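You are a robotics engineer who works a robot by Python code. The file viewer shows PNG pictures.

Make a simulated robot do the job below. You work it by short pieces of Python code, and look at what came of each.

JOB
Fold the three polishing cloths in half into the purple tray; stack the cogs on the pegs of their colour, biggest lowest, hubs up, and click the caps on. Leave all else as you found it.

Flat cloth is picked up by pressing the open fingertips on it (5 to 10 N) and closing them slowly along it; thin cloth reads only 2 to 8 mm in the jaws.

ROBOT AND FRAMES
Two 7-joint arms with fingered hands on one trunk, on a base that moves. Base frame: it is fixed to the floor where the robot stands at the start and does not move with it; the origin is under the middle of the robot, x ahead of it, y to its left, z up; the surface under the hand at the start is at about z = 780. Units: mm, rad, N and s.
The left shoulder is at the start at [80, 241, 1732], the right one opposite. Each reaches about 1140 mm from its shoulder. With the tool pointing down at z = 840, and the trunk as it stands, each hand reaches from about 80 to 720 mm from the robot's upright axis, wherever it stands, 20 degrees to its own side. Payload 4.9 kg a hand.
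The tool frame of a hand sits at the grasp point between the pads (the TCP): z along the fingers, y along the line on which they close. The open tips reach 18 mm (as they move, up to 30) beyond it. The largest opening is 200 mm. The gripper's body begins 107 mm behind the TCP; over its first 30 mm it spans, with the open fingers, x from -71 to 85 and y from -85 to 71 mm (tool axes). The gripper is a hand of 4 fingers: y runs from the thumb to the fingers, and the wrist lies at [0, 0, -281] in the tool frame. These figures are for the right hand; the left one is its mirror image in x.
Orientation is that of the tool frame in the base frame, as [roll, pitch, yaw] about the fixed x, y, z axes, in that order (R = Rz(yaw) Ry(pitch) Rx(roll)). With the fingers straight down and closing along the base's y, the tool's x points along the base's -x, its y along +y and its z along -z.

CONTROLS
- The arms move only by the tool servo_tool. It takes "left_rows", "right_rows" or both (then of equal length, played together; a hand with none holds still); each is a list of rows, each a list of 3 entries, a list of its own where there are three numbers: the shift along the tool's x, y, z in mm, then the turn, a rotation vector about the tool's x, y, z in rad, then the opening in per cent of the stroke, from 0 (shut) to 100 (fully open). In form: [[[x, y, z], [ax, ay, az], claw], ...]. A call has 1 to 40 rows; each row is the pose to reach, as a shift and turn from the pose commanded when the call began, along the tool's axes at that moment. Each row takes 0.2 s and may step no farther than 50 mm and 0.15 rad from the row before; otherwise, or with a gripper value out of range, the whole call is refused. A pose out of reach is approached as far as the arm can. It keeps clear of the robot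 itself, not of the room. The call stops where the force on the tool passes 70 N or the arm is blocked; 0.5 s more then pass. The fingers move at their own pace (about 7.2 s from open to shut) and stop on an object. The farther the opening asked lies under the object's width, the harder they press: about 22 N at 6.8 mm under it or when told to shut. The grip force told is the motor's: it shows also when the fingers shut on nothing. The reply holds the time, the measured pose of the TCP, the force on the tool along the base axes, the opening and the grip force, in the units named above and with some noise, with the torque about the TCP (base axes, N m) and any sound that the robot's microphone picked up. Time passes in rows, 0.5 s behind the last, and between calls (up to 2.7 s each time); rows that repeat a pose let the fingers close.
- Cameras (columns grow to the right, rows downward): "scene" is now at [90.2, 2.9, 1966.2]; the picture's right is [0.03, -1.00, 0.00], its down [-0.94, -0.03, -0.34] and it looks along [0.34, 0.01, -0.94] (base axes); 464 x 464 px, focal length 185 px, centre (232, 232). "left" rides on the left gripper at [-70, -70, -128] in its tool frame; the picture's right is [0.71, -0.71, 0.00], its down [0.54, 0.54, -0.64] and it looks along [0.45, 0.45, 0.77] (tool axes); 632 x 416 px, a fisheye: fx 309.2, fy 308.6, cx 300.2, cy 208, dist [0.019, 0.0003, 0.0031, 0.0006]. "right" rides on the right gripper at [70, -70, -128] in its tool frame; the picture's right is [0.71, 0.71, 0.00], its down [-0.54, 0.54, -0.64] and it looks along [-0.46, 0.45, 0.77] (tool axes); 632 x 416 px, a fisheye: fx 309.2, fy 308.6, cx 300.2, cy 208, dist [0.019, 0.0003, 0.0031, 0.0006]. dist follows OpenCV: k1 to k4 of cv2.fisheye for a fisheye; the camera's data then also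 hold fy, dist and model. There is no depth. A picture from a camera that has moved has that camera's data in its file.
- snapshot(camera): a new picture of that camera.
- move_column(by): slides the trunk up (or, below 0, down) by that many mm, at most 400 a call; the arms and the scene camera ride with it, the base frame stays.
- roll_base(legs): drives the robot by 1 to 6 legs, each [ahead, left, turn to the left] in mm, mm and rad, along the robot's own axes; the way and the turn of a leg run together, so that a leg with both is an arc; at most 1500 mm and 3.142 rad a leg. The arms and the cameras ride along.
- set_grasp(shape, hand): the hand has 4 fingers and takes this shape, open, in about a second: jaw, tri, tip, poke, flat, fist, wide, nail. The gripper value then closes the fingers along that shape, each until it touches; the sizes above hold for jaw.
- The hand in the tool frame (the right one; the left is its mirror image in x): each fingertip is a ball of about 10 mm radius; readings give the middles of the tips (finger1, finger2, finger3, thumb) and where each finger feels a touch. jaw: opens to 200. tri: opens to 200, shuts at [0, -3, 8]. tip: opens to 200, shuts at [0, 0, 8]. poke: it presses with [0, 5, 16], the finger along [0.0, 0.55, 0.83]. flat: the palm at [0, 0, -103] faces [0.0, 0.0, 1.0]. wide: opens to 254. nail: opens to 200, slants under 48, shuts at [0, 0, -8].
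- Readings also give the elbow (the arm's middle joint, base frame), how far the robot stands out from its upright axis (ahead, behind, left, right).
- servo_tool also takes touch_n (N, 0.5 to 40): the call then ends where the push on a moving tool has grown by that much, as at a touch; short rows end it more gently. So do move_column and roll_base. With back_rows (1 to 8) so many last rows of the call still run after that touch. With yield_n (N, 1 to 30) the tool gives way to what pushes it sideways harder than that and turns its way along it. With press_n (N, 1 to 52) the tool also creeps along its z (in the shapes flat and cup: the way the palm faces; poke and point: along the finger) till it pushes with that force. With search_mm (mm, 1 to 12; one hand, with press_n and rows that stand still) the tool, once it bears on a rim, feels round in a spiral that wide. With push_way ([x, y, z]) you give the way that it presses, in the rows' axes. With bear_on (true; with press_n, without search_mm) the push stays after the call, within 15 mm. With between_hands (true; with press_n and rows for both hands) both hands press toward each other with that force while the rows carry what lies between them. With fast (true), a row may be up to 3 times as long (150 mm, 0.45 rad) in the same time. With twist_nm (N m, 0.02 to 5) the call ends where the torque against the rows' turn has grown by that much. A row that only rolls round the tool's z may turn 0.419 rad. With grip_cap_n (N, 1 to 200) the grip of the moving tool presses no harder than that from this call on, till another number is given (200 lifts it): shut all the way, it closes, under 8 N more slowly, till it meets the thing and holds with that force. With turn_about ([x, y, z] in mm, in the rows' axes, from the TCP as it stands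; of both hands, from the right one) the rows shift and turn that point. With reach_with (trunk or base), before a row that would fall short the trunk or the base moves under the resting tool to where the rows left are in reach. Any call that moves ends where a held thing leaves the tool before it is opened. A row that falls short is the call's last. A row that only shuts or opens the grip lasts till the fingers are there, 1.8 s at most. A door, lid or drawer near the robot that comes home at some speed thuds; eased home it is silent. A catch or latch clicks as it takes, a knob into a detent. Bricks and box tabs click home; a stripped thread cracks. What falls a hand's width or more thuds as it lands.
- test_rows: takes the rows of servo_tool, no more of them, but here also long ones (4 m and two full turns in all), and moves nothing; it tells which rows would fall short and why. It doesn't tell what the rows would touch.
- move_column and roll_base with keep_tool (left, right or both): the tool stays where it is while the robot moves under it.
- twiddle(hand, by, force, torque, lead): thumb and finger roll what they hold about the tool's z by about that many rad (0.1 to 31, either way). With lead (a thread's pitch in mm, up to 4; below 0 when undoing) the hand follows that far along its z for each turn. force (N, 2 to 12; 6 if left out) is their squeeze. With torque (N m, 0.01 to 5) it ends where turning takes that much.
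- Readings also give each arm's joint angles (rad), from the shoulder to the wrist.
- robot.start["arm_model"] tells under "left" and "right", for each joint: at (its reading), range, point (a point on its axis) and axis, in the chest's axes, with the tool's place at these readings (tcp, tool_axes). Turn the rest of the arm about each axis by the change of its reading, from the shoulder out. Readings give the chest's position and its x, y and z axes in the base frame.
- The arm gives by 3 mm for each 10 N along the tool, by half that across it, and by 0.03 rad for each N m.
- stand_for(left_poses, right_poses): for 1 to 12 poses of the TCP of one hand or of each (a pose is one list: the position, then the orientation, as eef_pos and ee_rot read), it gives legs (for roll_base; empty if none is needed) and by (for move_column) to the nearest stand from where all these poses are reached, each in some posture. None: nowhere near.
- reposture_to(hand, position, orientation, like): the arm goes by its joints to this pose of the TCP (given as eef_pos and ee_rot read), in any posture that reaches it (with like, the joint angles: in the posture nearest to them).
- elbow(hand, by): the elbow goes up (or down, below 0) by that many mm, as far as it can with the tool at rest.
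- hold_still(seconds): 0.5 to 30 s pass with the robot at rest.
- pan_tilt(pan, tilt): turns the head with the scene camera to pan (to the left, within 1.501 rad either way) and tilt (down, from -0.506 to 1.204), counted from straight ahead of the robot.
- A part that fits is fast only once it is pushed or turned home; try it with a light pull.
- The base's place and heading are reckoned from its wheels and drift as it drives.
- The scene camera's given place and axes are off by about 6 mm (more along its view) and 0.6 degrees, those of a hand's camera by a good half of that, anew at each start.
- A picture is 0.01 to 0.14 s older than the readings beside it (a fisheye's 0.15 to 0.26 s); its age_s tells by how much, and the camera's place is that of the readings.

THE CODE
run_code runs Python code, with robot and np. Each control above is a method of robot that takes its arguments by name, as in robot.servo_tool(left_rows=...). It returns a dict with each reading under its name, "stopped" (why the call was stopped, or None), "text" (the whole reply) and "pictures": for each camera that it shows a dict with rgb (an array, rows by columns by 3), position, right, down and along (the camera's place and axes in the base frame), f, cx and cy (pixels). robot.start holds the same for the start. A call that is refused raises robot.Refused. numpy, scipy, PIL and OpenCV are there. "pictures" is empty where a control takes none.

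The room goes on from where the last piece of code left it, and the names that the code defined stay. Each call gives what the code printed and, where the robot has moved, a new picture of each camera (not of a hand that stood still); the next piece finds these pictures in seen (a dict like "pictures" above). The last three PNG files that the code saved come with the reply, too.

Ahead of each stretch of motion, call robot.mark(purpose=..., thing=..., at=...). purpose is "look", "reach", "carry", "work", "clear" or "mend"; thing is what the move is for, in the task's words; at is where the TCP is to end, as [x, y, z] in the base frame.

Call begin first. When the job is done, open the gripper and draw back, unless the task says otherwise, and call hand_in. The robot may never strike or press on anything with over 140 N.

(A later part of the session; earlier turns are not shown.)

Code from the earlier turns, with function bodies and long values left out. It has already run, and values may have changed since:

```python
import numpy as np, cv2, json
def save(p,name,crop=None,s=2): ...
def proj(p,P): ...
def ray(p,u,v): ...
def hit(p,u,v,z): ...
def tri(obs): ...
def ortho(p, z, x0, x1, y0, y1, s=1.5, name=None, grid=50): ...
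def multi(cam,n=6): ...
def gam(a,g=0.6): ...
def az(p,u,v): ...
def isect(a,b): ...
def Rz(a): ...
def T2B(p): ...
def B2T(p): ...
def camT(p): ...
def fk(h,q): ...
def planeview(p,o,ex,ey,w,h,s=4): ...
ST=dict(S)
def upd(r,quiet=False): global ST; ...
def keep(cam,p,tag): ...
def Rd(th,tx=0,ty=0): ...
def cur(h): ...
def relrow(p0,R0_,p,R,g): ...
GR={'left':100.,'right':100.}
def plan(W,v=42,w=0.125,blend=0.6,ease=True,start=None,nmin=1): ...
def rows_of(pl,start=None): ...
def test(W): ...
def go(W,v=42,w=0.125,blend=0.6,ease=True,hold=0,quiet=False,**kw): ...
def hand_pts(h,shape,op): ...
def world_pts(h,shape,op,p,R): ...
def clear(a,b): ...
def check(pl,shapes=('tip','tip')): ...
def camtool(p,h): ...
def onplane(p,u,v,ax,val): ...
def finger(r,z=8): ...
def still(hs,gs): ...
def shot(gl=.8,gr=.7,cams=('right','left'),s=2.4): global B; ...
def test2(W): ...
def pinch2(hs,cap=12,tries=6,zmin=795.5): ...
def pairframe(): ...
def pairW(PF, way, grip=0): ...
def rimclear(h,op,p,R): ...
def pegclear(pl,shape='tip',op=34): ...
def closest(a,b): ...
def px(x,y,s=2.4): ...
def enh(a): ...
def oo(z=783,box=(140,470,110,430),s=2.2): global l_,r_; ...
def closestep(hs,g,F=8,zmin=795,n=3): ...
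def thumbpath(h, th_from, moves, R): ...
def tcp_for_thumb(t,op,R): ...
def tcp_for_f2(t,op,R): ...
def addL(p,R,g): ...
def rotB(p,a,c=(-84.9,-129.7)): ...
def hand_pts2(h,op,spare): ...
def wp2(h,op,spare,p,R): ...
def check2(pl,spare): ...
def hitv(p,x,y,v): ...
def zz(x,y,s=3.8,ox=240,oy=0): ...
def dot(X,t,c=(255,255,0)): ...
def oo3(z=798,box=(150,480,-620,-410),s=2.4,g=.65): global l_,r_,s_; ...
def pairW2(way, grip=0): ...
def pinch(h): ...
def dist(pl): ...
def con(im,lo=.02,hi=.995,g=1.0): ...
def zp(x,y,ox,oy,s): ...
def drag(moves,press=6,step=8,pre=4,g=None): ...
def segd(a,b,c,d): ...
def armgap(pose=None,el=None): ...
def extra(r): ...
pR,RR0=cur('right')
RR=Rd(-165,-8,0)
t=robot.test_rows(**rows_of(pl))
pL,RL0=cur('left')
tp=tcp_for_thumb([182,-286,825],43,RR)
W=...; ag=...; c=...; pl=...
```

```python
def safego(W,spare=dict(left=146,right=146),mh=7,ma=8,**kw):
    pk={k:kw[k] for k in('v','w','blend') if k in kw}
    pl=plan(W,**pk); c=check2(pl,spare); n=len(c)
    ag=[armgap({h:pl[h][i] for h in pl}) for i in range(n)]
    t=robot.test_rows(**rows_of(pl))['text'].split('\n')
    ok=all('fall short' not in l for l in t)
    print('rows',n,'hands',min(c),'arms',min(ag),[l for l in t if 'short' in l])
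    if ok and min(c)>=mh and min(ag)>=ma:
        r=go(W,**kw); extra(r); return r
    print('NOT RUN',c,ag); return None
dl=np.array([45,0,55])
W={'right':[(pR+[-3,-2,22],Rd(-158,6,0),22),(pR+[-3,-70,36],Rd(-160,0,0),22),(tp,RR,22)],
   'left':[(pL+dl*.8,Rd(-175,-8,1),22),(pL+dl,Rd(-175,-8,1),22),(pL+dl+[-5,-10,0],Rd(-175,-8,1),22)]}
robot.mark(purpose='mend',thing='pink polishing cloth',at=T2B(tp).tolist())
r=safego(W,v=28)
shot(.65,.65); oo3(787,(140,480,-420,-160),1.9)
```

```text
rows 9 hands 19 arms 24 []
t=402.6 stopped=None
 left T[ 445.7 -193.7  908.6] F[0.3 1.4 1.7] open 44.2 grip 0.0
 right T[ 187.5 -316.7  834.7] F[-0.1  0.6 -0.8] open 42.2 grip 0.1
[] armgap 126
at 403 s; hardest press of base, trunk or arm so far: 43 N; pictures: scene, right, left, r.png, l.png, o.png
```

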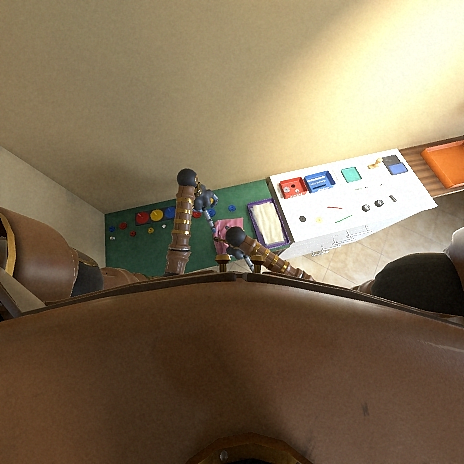

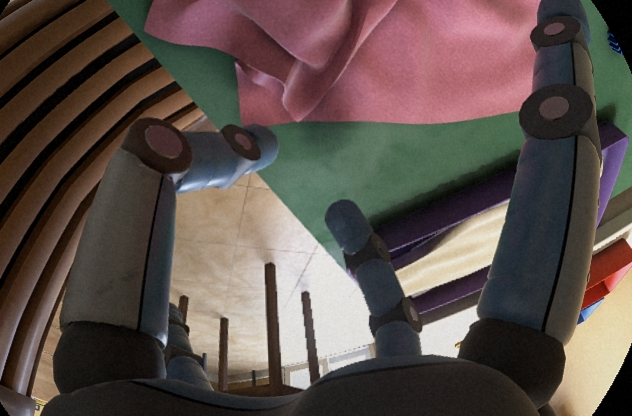

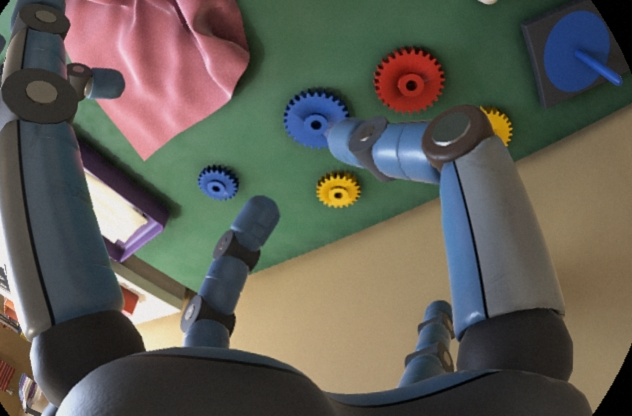

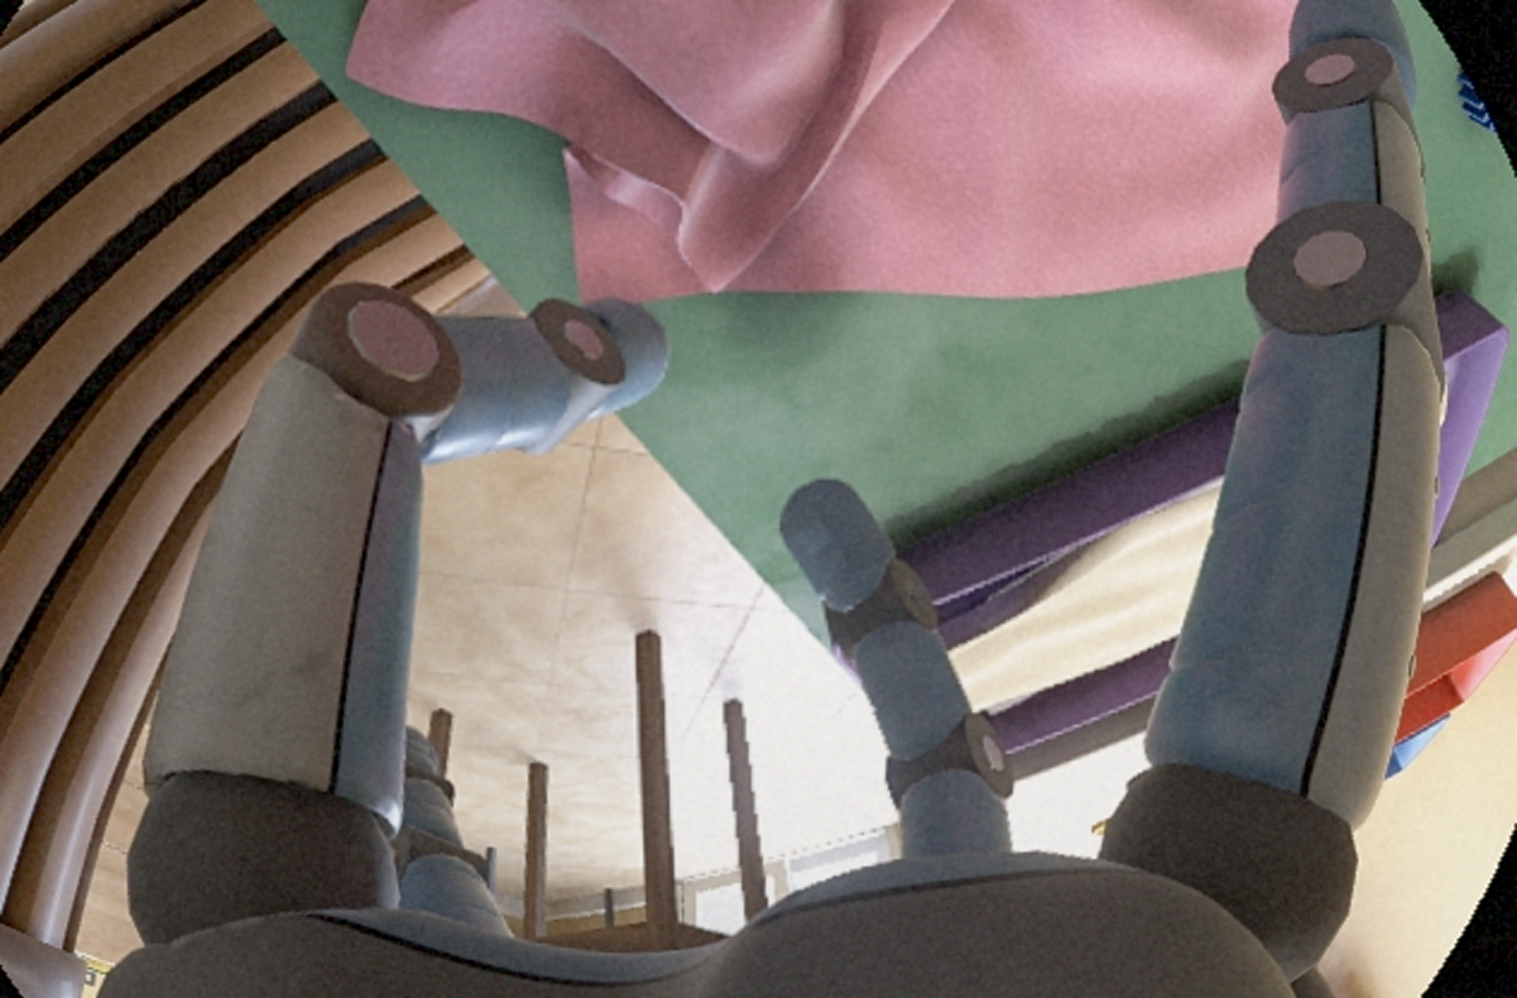

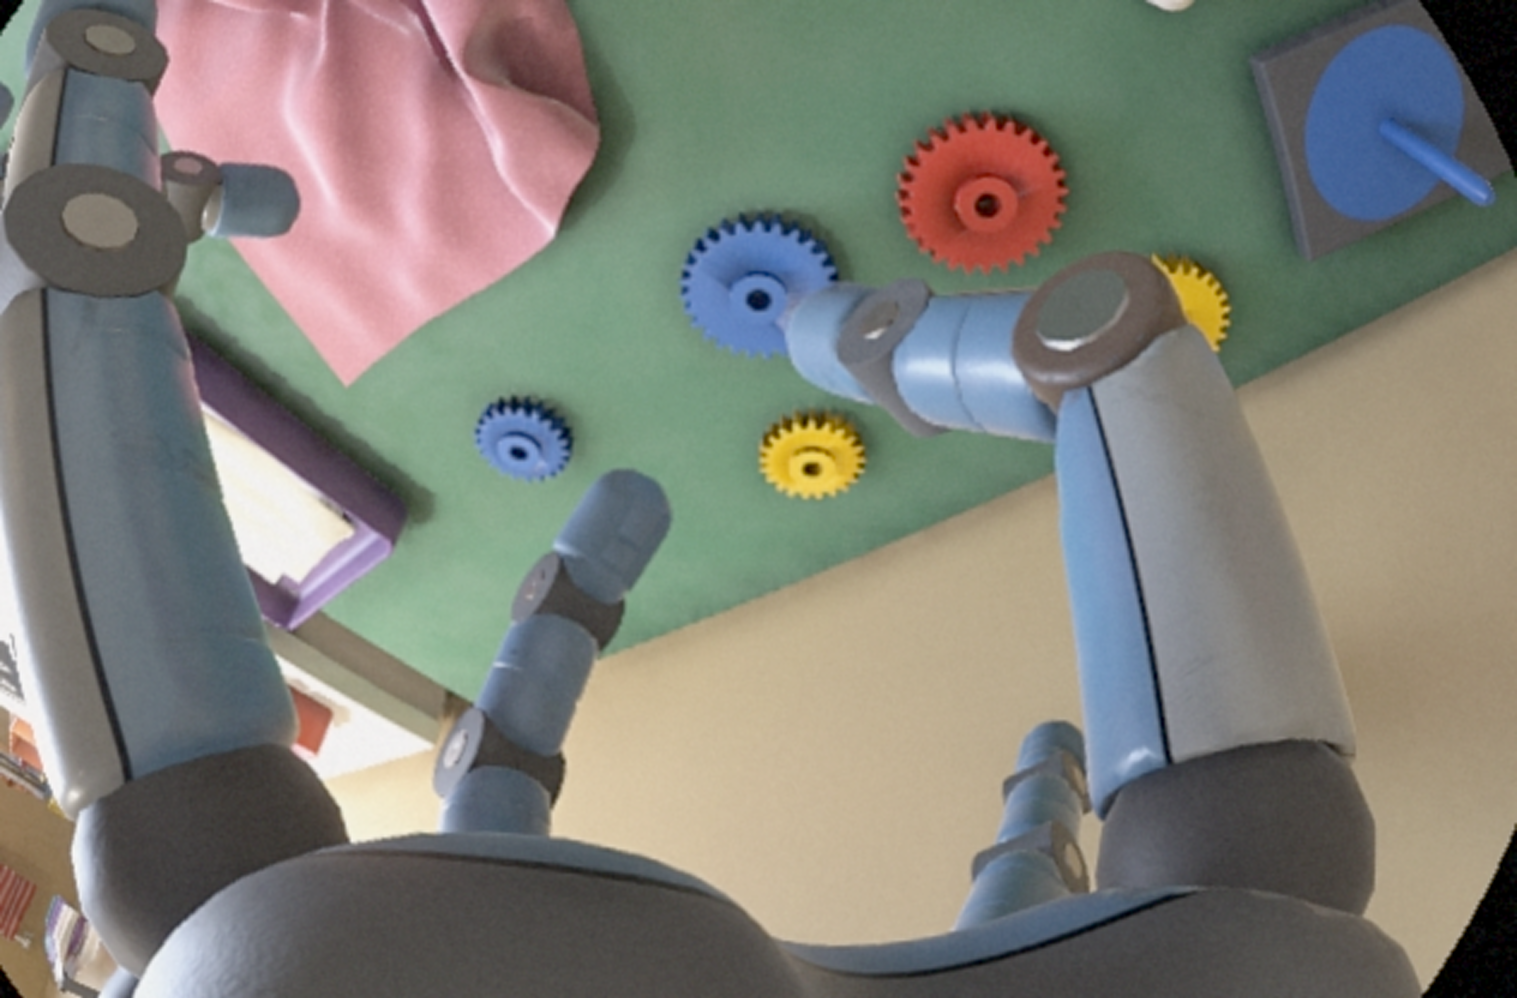

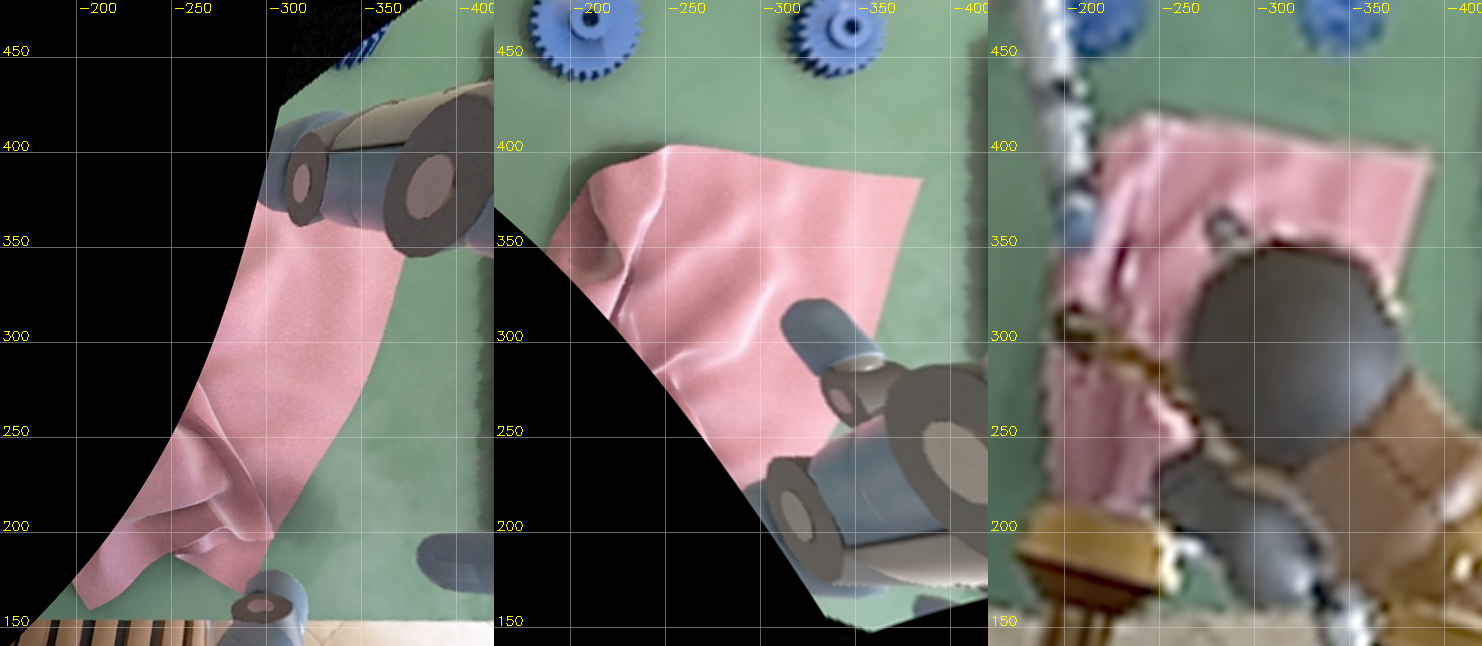

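```python
RR=Rd(-160,-9,0)
t0_=np.array([181,-282.])
W={'right':[(tcp_for_thumb([*t0_,815],30,RR),RR,9),(tcp_for_thumb([*t0_,797],18,RR),RR,9)]}
r=safego(W,v=6,hold=1)
print(ST['right_fingertips'])
GR['right']=9
if r is not None:
    r=drag({'right':(-9,-88)},pre=3)
    print(ST['right_fingertips'])
shot(.65,.65); oo3(787,(140,480,-420,-160),1.9)
```

```text
rows 8 hands 42 arms 113 []
t=404.5 stopped=None
 left T[ 445.8 -193.4  908.5] F[0.3 1.4 1.7] open 44.2 grip 0.0
 right T[ 187.2 -298.5  806.9] F[-1.  -0.   0.9] open 17.3 grip 0.1
[] armgap 113
[[144.0, -0.1, -12.8], [-0.2, 18.2, 8.0], [-145.2, -0.4, -12.2], [0.0, -18.4, 7.9]]
t=408.0 stopped=None
 left T[ 445.5 -193.6  908.6] F[0.3 1.3 1.6] open 44.2 grip 0.0
 right T[ 178.5 -385.6  803.3] F[0.8 3.6 3.4] open 16.7 grip 0.1
[] armgap 198
[[144.0, -0.1, -12.8], [-0.2, 18.2, 8.0], [-145.2, -0.4, -12.2], [0.2, -18.1, 9.5]]
at 408 s; hardest press of base, trunk or arm so far: 43 N; pictures: scene, right, r.png, l.png, o.png
```

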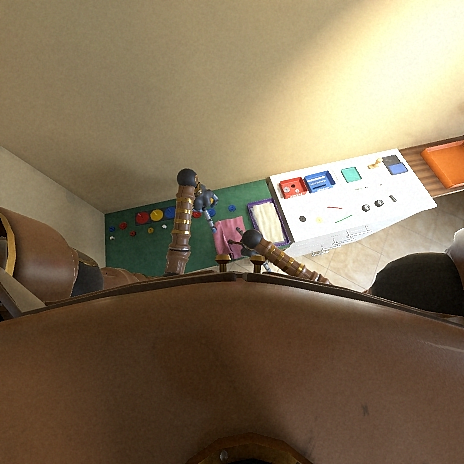

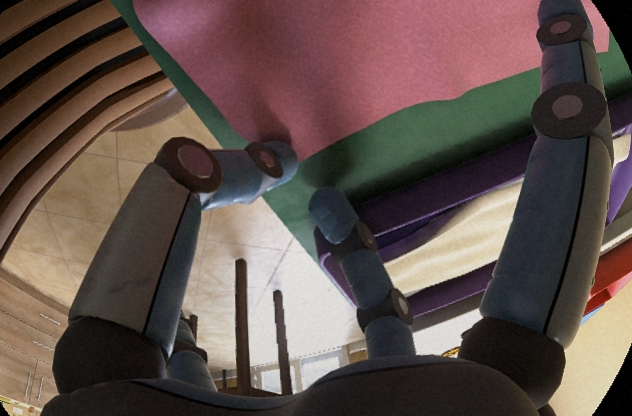

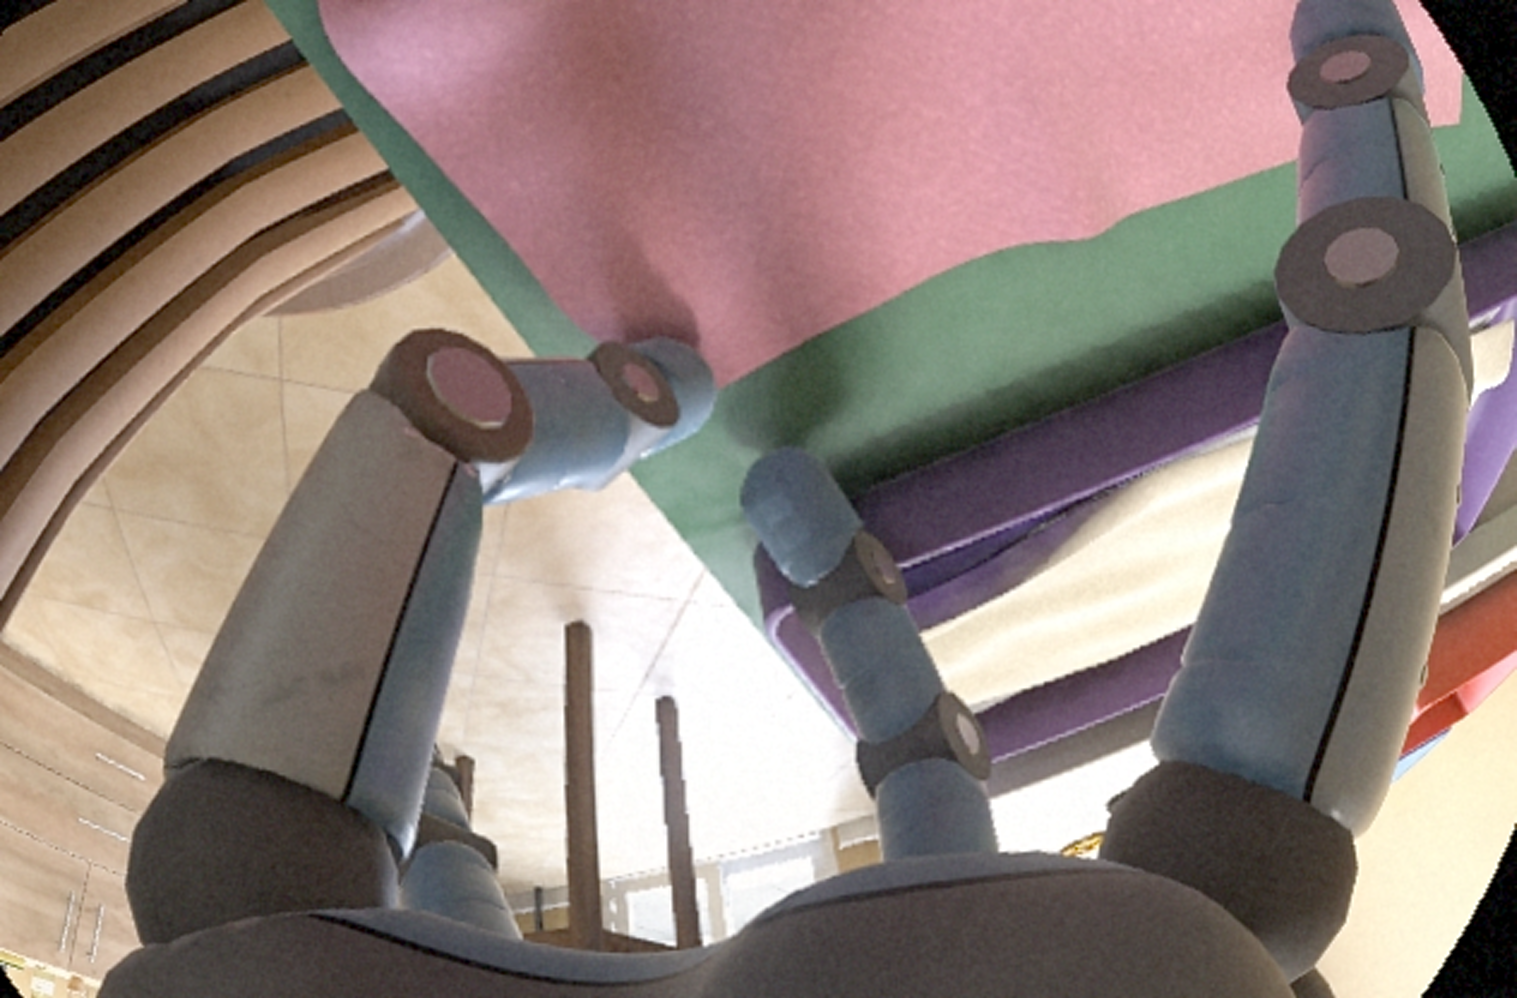

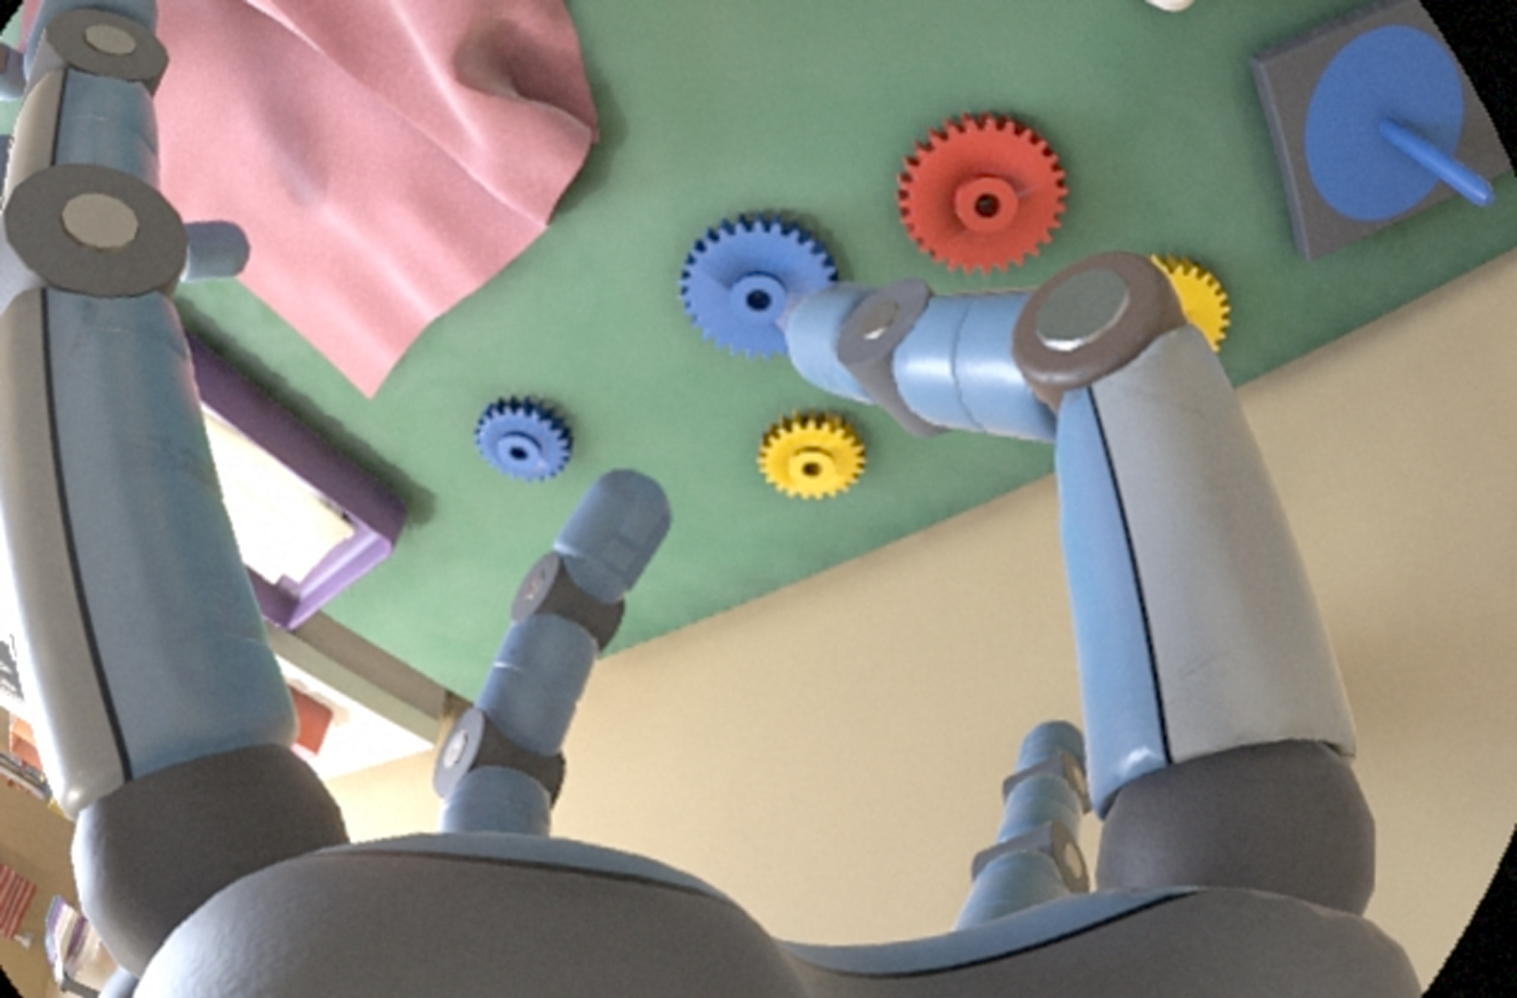

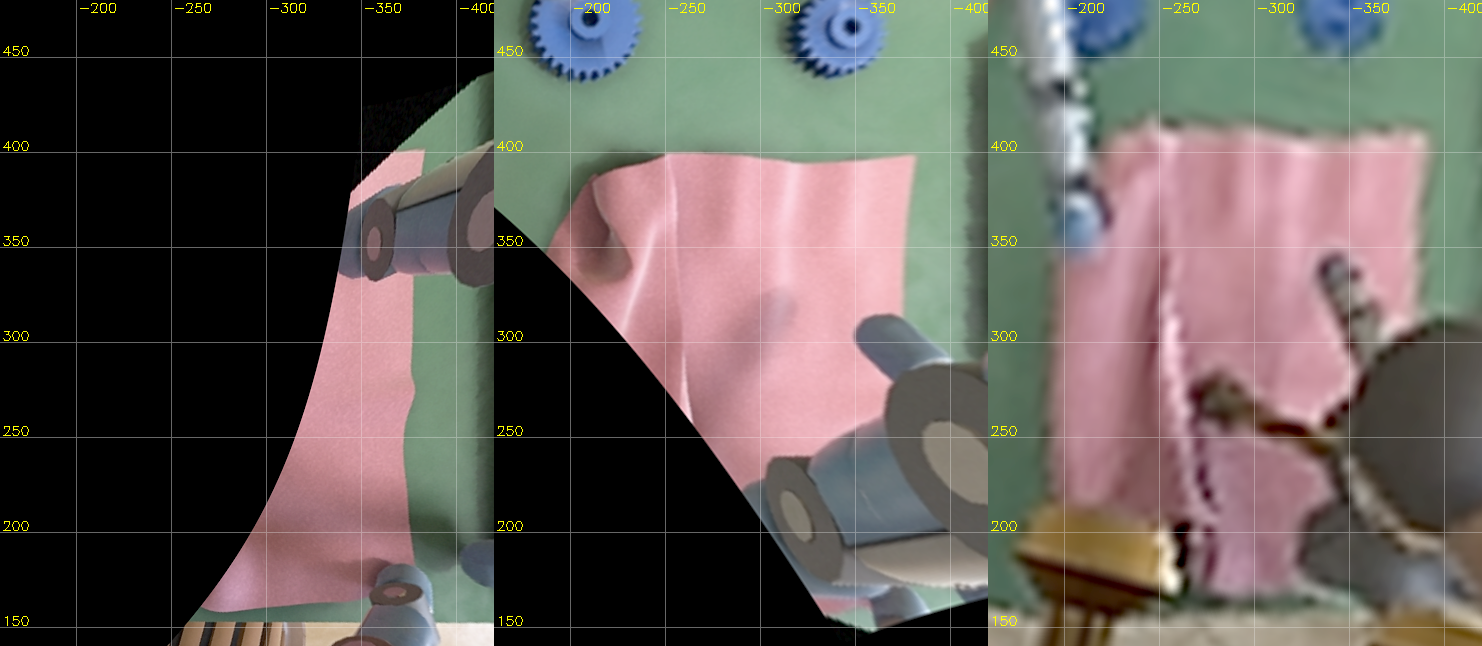

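```python
pR,RR0=cur('right'); pL,RL0=cur('left')
W={'right':[(pR+[0,5,22],Rd(-160,-7,0),18),(np.array([178,-310,845.]),Rd(-160,-3,0),22),(np.array([178,-258,850.]),Rd(-160,0,0),22),(np.array([186,-258,870.]),Rd(-160,0,0),22)],
   'left':[(pL+[3,0,8],Rd(-175,-8,1),22),(pL+[5,-25,18],Rd(-173,-5,1),22),(np.array([445,-255,925.]),Rd(-170,0,1),22),(np.array([392,-250,880.]),Rd(-168,0,1),22)]}
robot.mark(purpose='mend',thing='pink polishing cloth',at=T2B(np.array([186,-258,870.])).tolist())
r=safego(W,v=26)
shot(.7,.7); oo3(790,(140,450,-410,-150),1.9)
```

```text
rows 10 hands 17 arms 37 []
t=410.7 stopped=None
 left T[ 392.6 -250.5  879.9] F[0.8 1.2 1.3] open 44.2 grip 0.1
 right T[ 185.4 -258.9  867.9] F[ 1.   0.2 -1.3] open 42.8 grip 0.1
[] armgap 33
at 411 s; hardest press of base, trunk or arm so far: 43 N; pictures: scene, right, left, r.png, l.png, o.png
```

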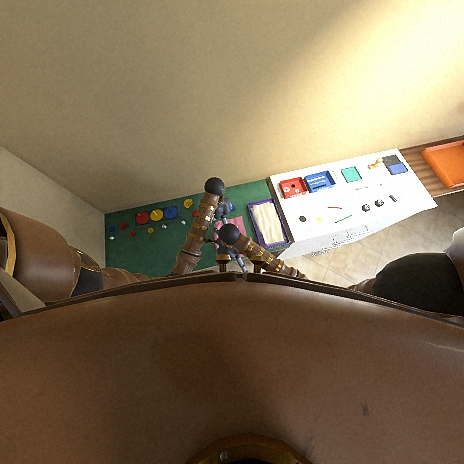

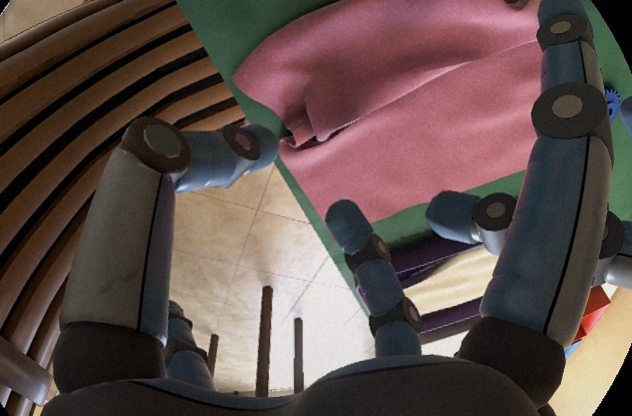

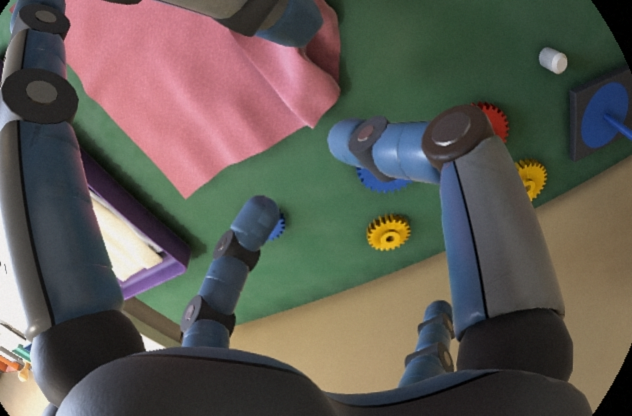

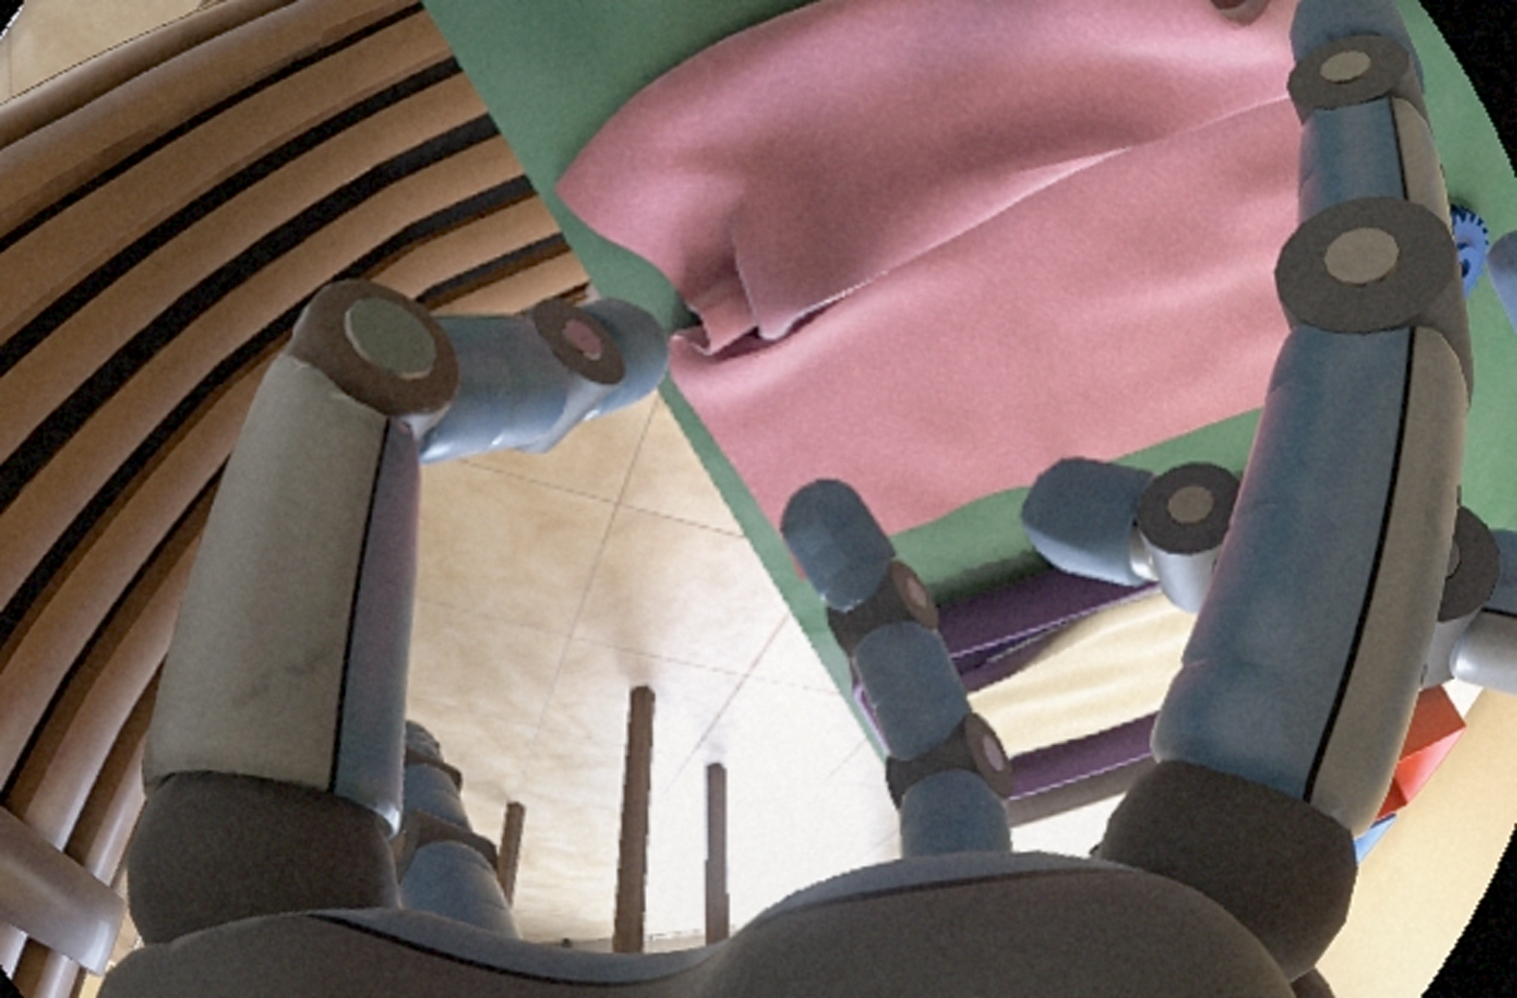

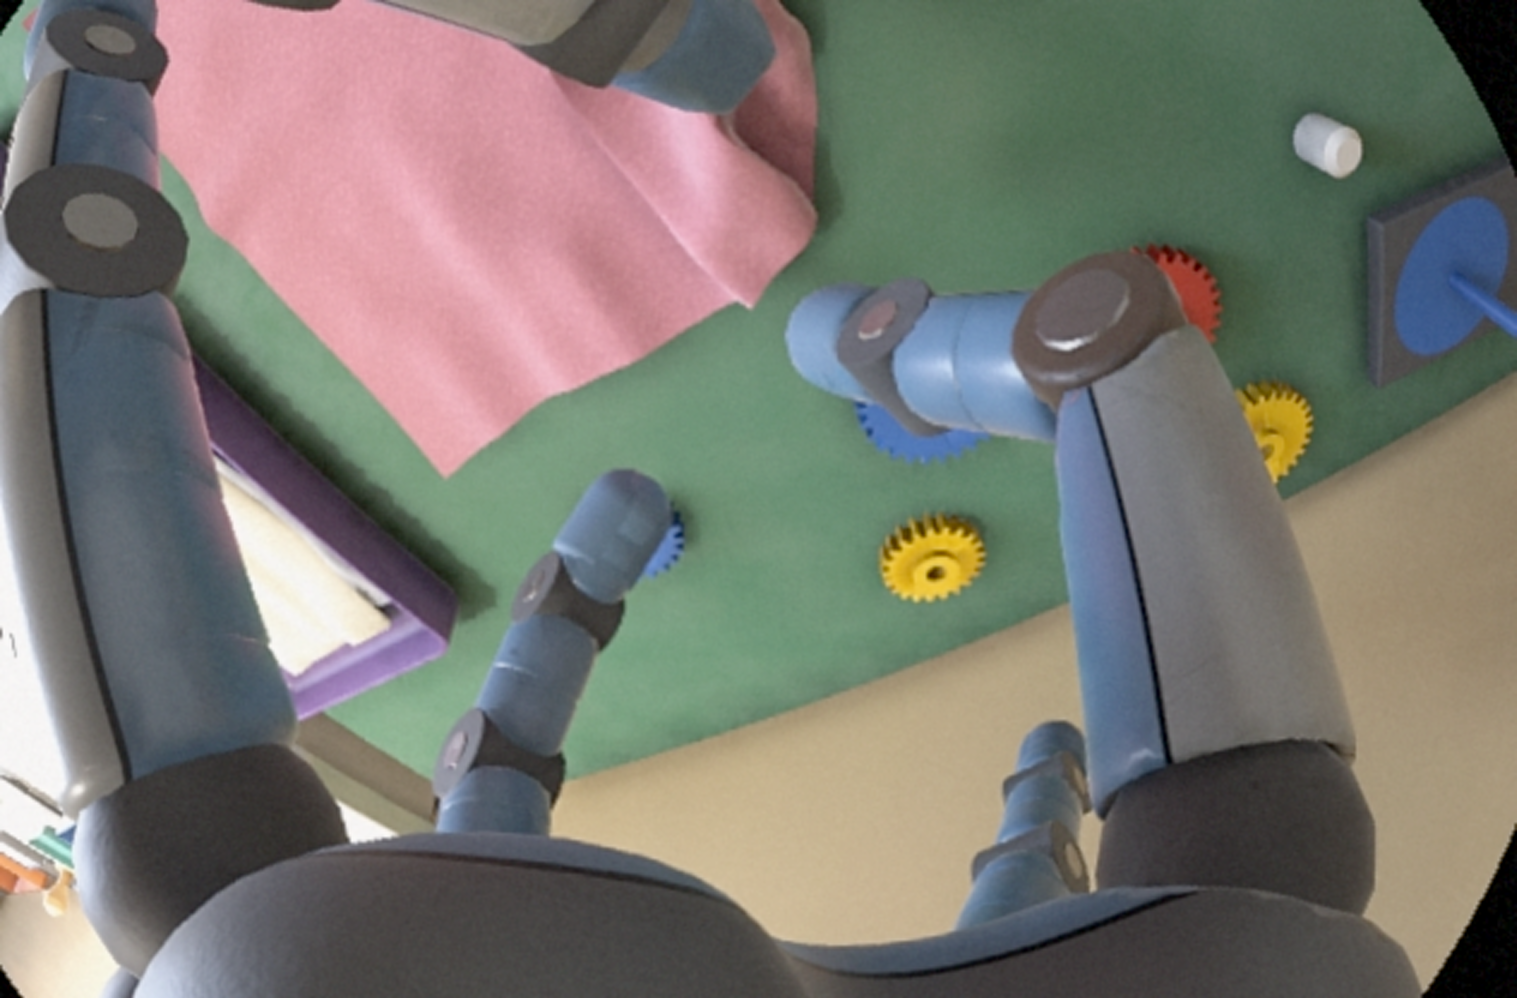

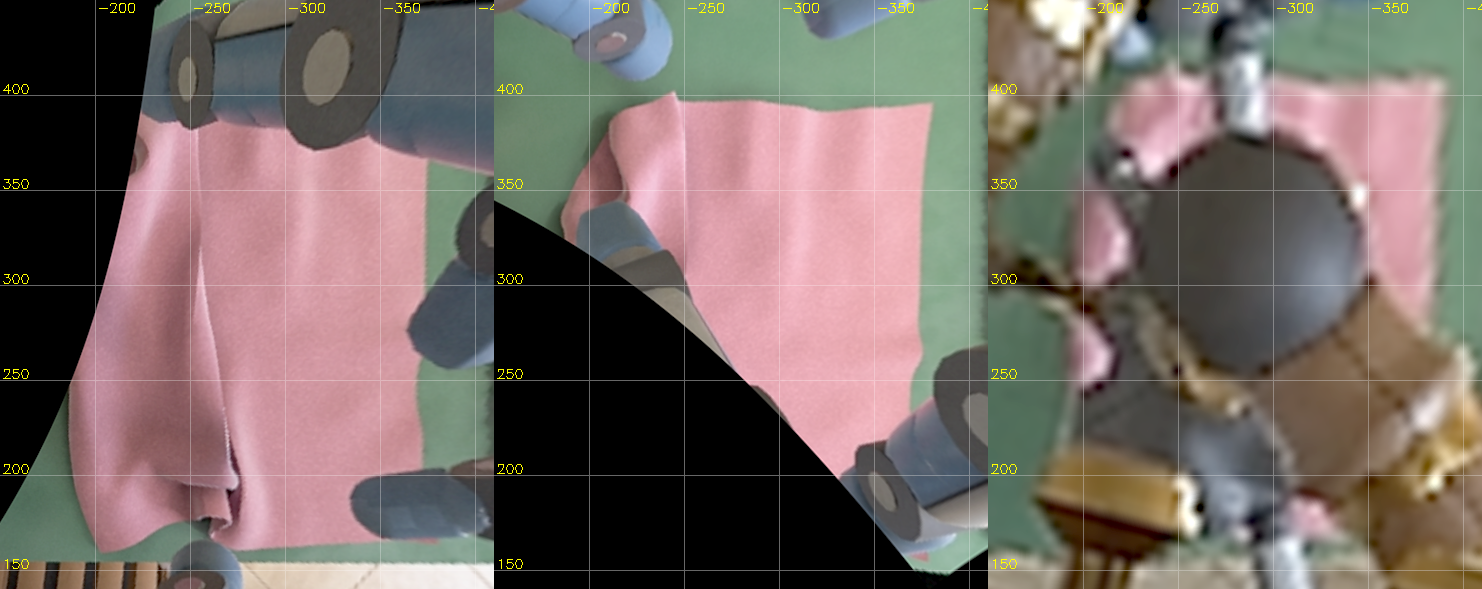

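```python
r=upd(robot.move_column(by=140,keep_tool='both')); extra(r)
print(B2T(ST['left_elbow']).round(),B2T(ST['right_elbow']).round(),ST['chest position'])
r_=camT(multi('right',6)); l_=camT(multi('left',6))
save(con(r_['rgb'],g=.9),'z1.png',(225,20,400,190),7)
save(con(l_['rgb'],g=1.1),'z2.png',(210,0,380,160),7)
```

```text
t=413.4 stopped=None
 left T[ 393.1 -250.3  879.2] F[0.6 0.7 0.4] open 44.2 grip 0.1
 right T[ 185.9 -258.4  867.2] F[ 0.2 -1.2 -0.7] open 42.8 grip 0.1
[] armgap 49
[ 6.800e+01 -1.000e+00  1.253e+03] [-128. -508. 1256.] [-58.1, -216.0, 1699.8]
at 413 s; hardest press of base, trunk or arm so far: 43 N; pictures: scene, z1.png, z2.png
```

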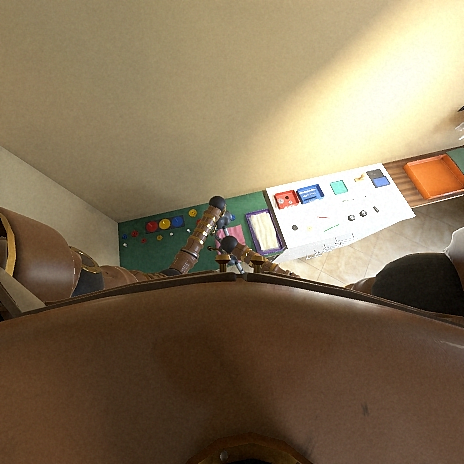

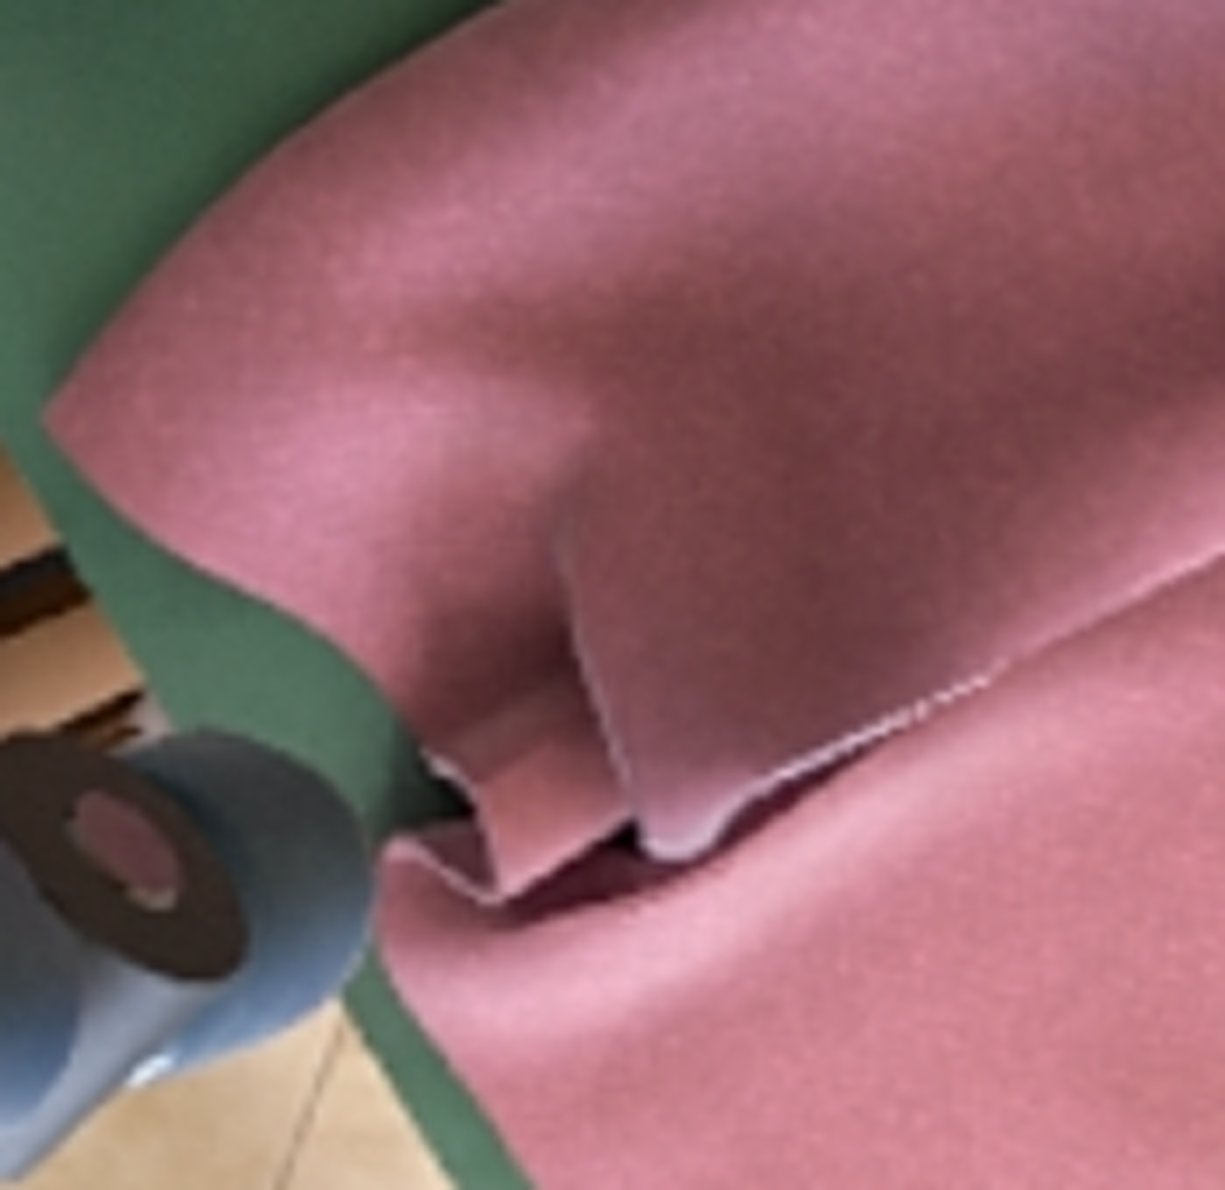

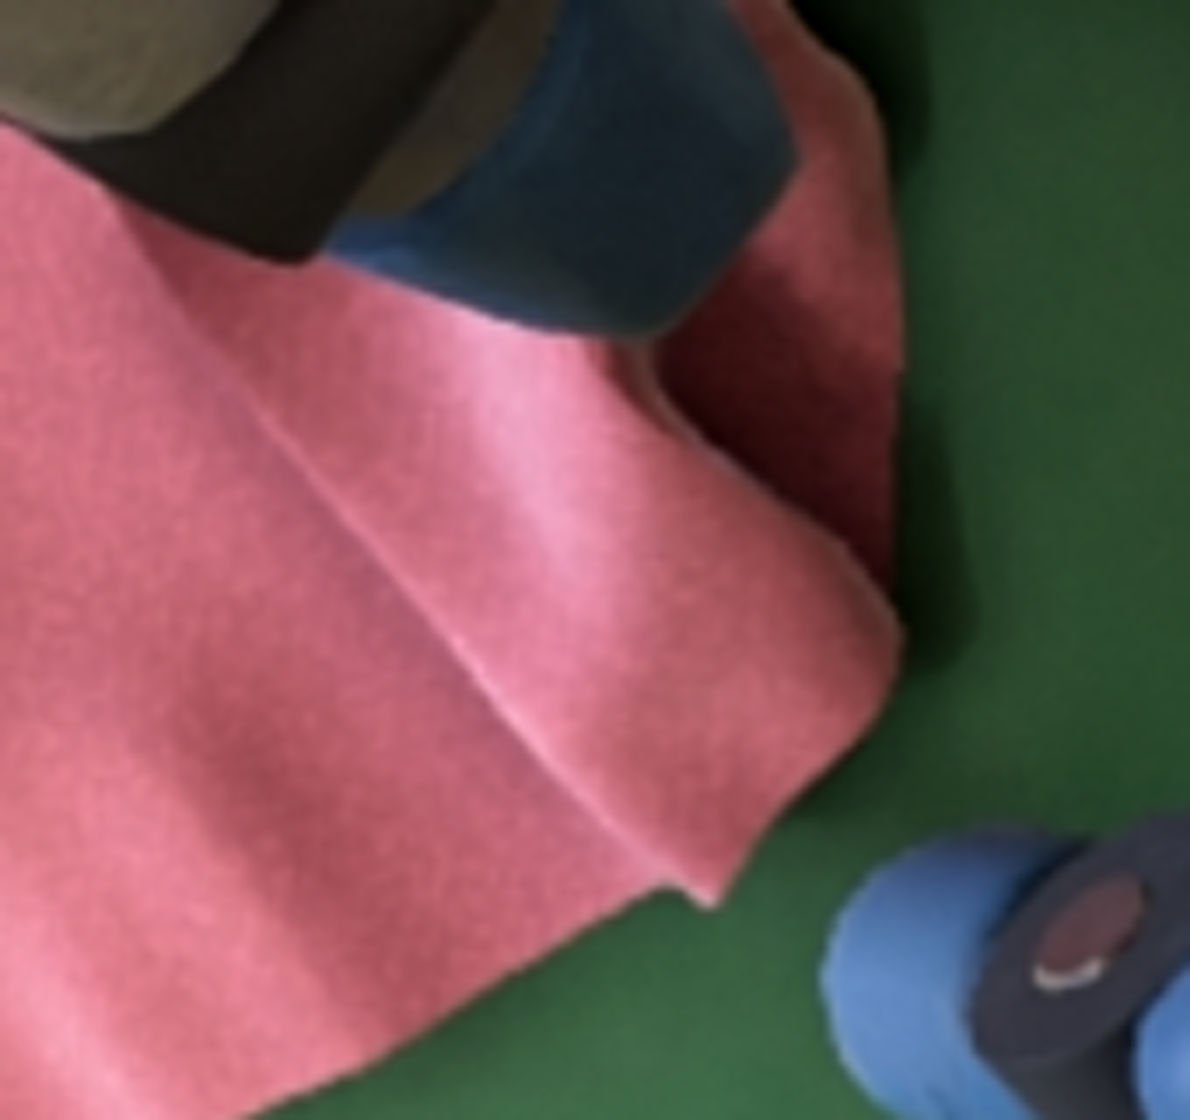

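```python
RL=Rd(-157,0,1.5); RR=Rd(-160,8,0)
fr=np.array([179,-211.])
W={'left':[(np.array([382,-231,845.]),RL,21),(np.array([379,-229,808.]),RL,21)],
   'right':[(tcp_for_f2([*fr,832],43,RR),RR,22),(tcp_for_f2([*fr,795],43,RR),RR,22)]}
robot.mark(purpose='mend',thing='pink polishing cloth',at=T2B(np.array([379,-229,808.])).tolist())
r=safego(W,v=20)
print(ST['left_fingertips'],ST['right_fingertips'])
shot(.7,.7)
```

```text
rows 8 hands 25 arms 33 []
t=415.4 stopped=None
 left T[ 379.  -228.4  808.2] F[0.3 0.9 0.5] open 42.2 grip 0.0
 right T[ 168.4 -183.1  808. ] F[ 0.5 -0.2  0.3] open 42.8 grip 0.0
[] armgap 33
[[-145.6, -0.3, -13.2], [0.9, 30.3, 7.9], [143.1, 0.0, -11.9], [0.9, -31.0, 8.0]] [[144.0, -0.1, -12.8], [-0.3, 31.9, 8.3], [-145.2, -0.4, -12.2], [0.0, -31.7, 7.8]]
at 415 s; hardest press of base, trunk or arm so far: 43 N; pictures: scene, right, left, r.png, l.png
```

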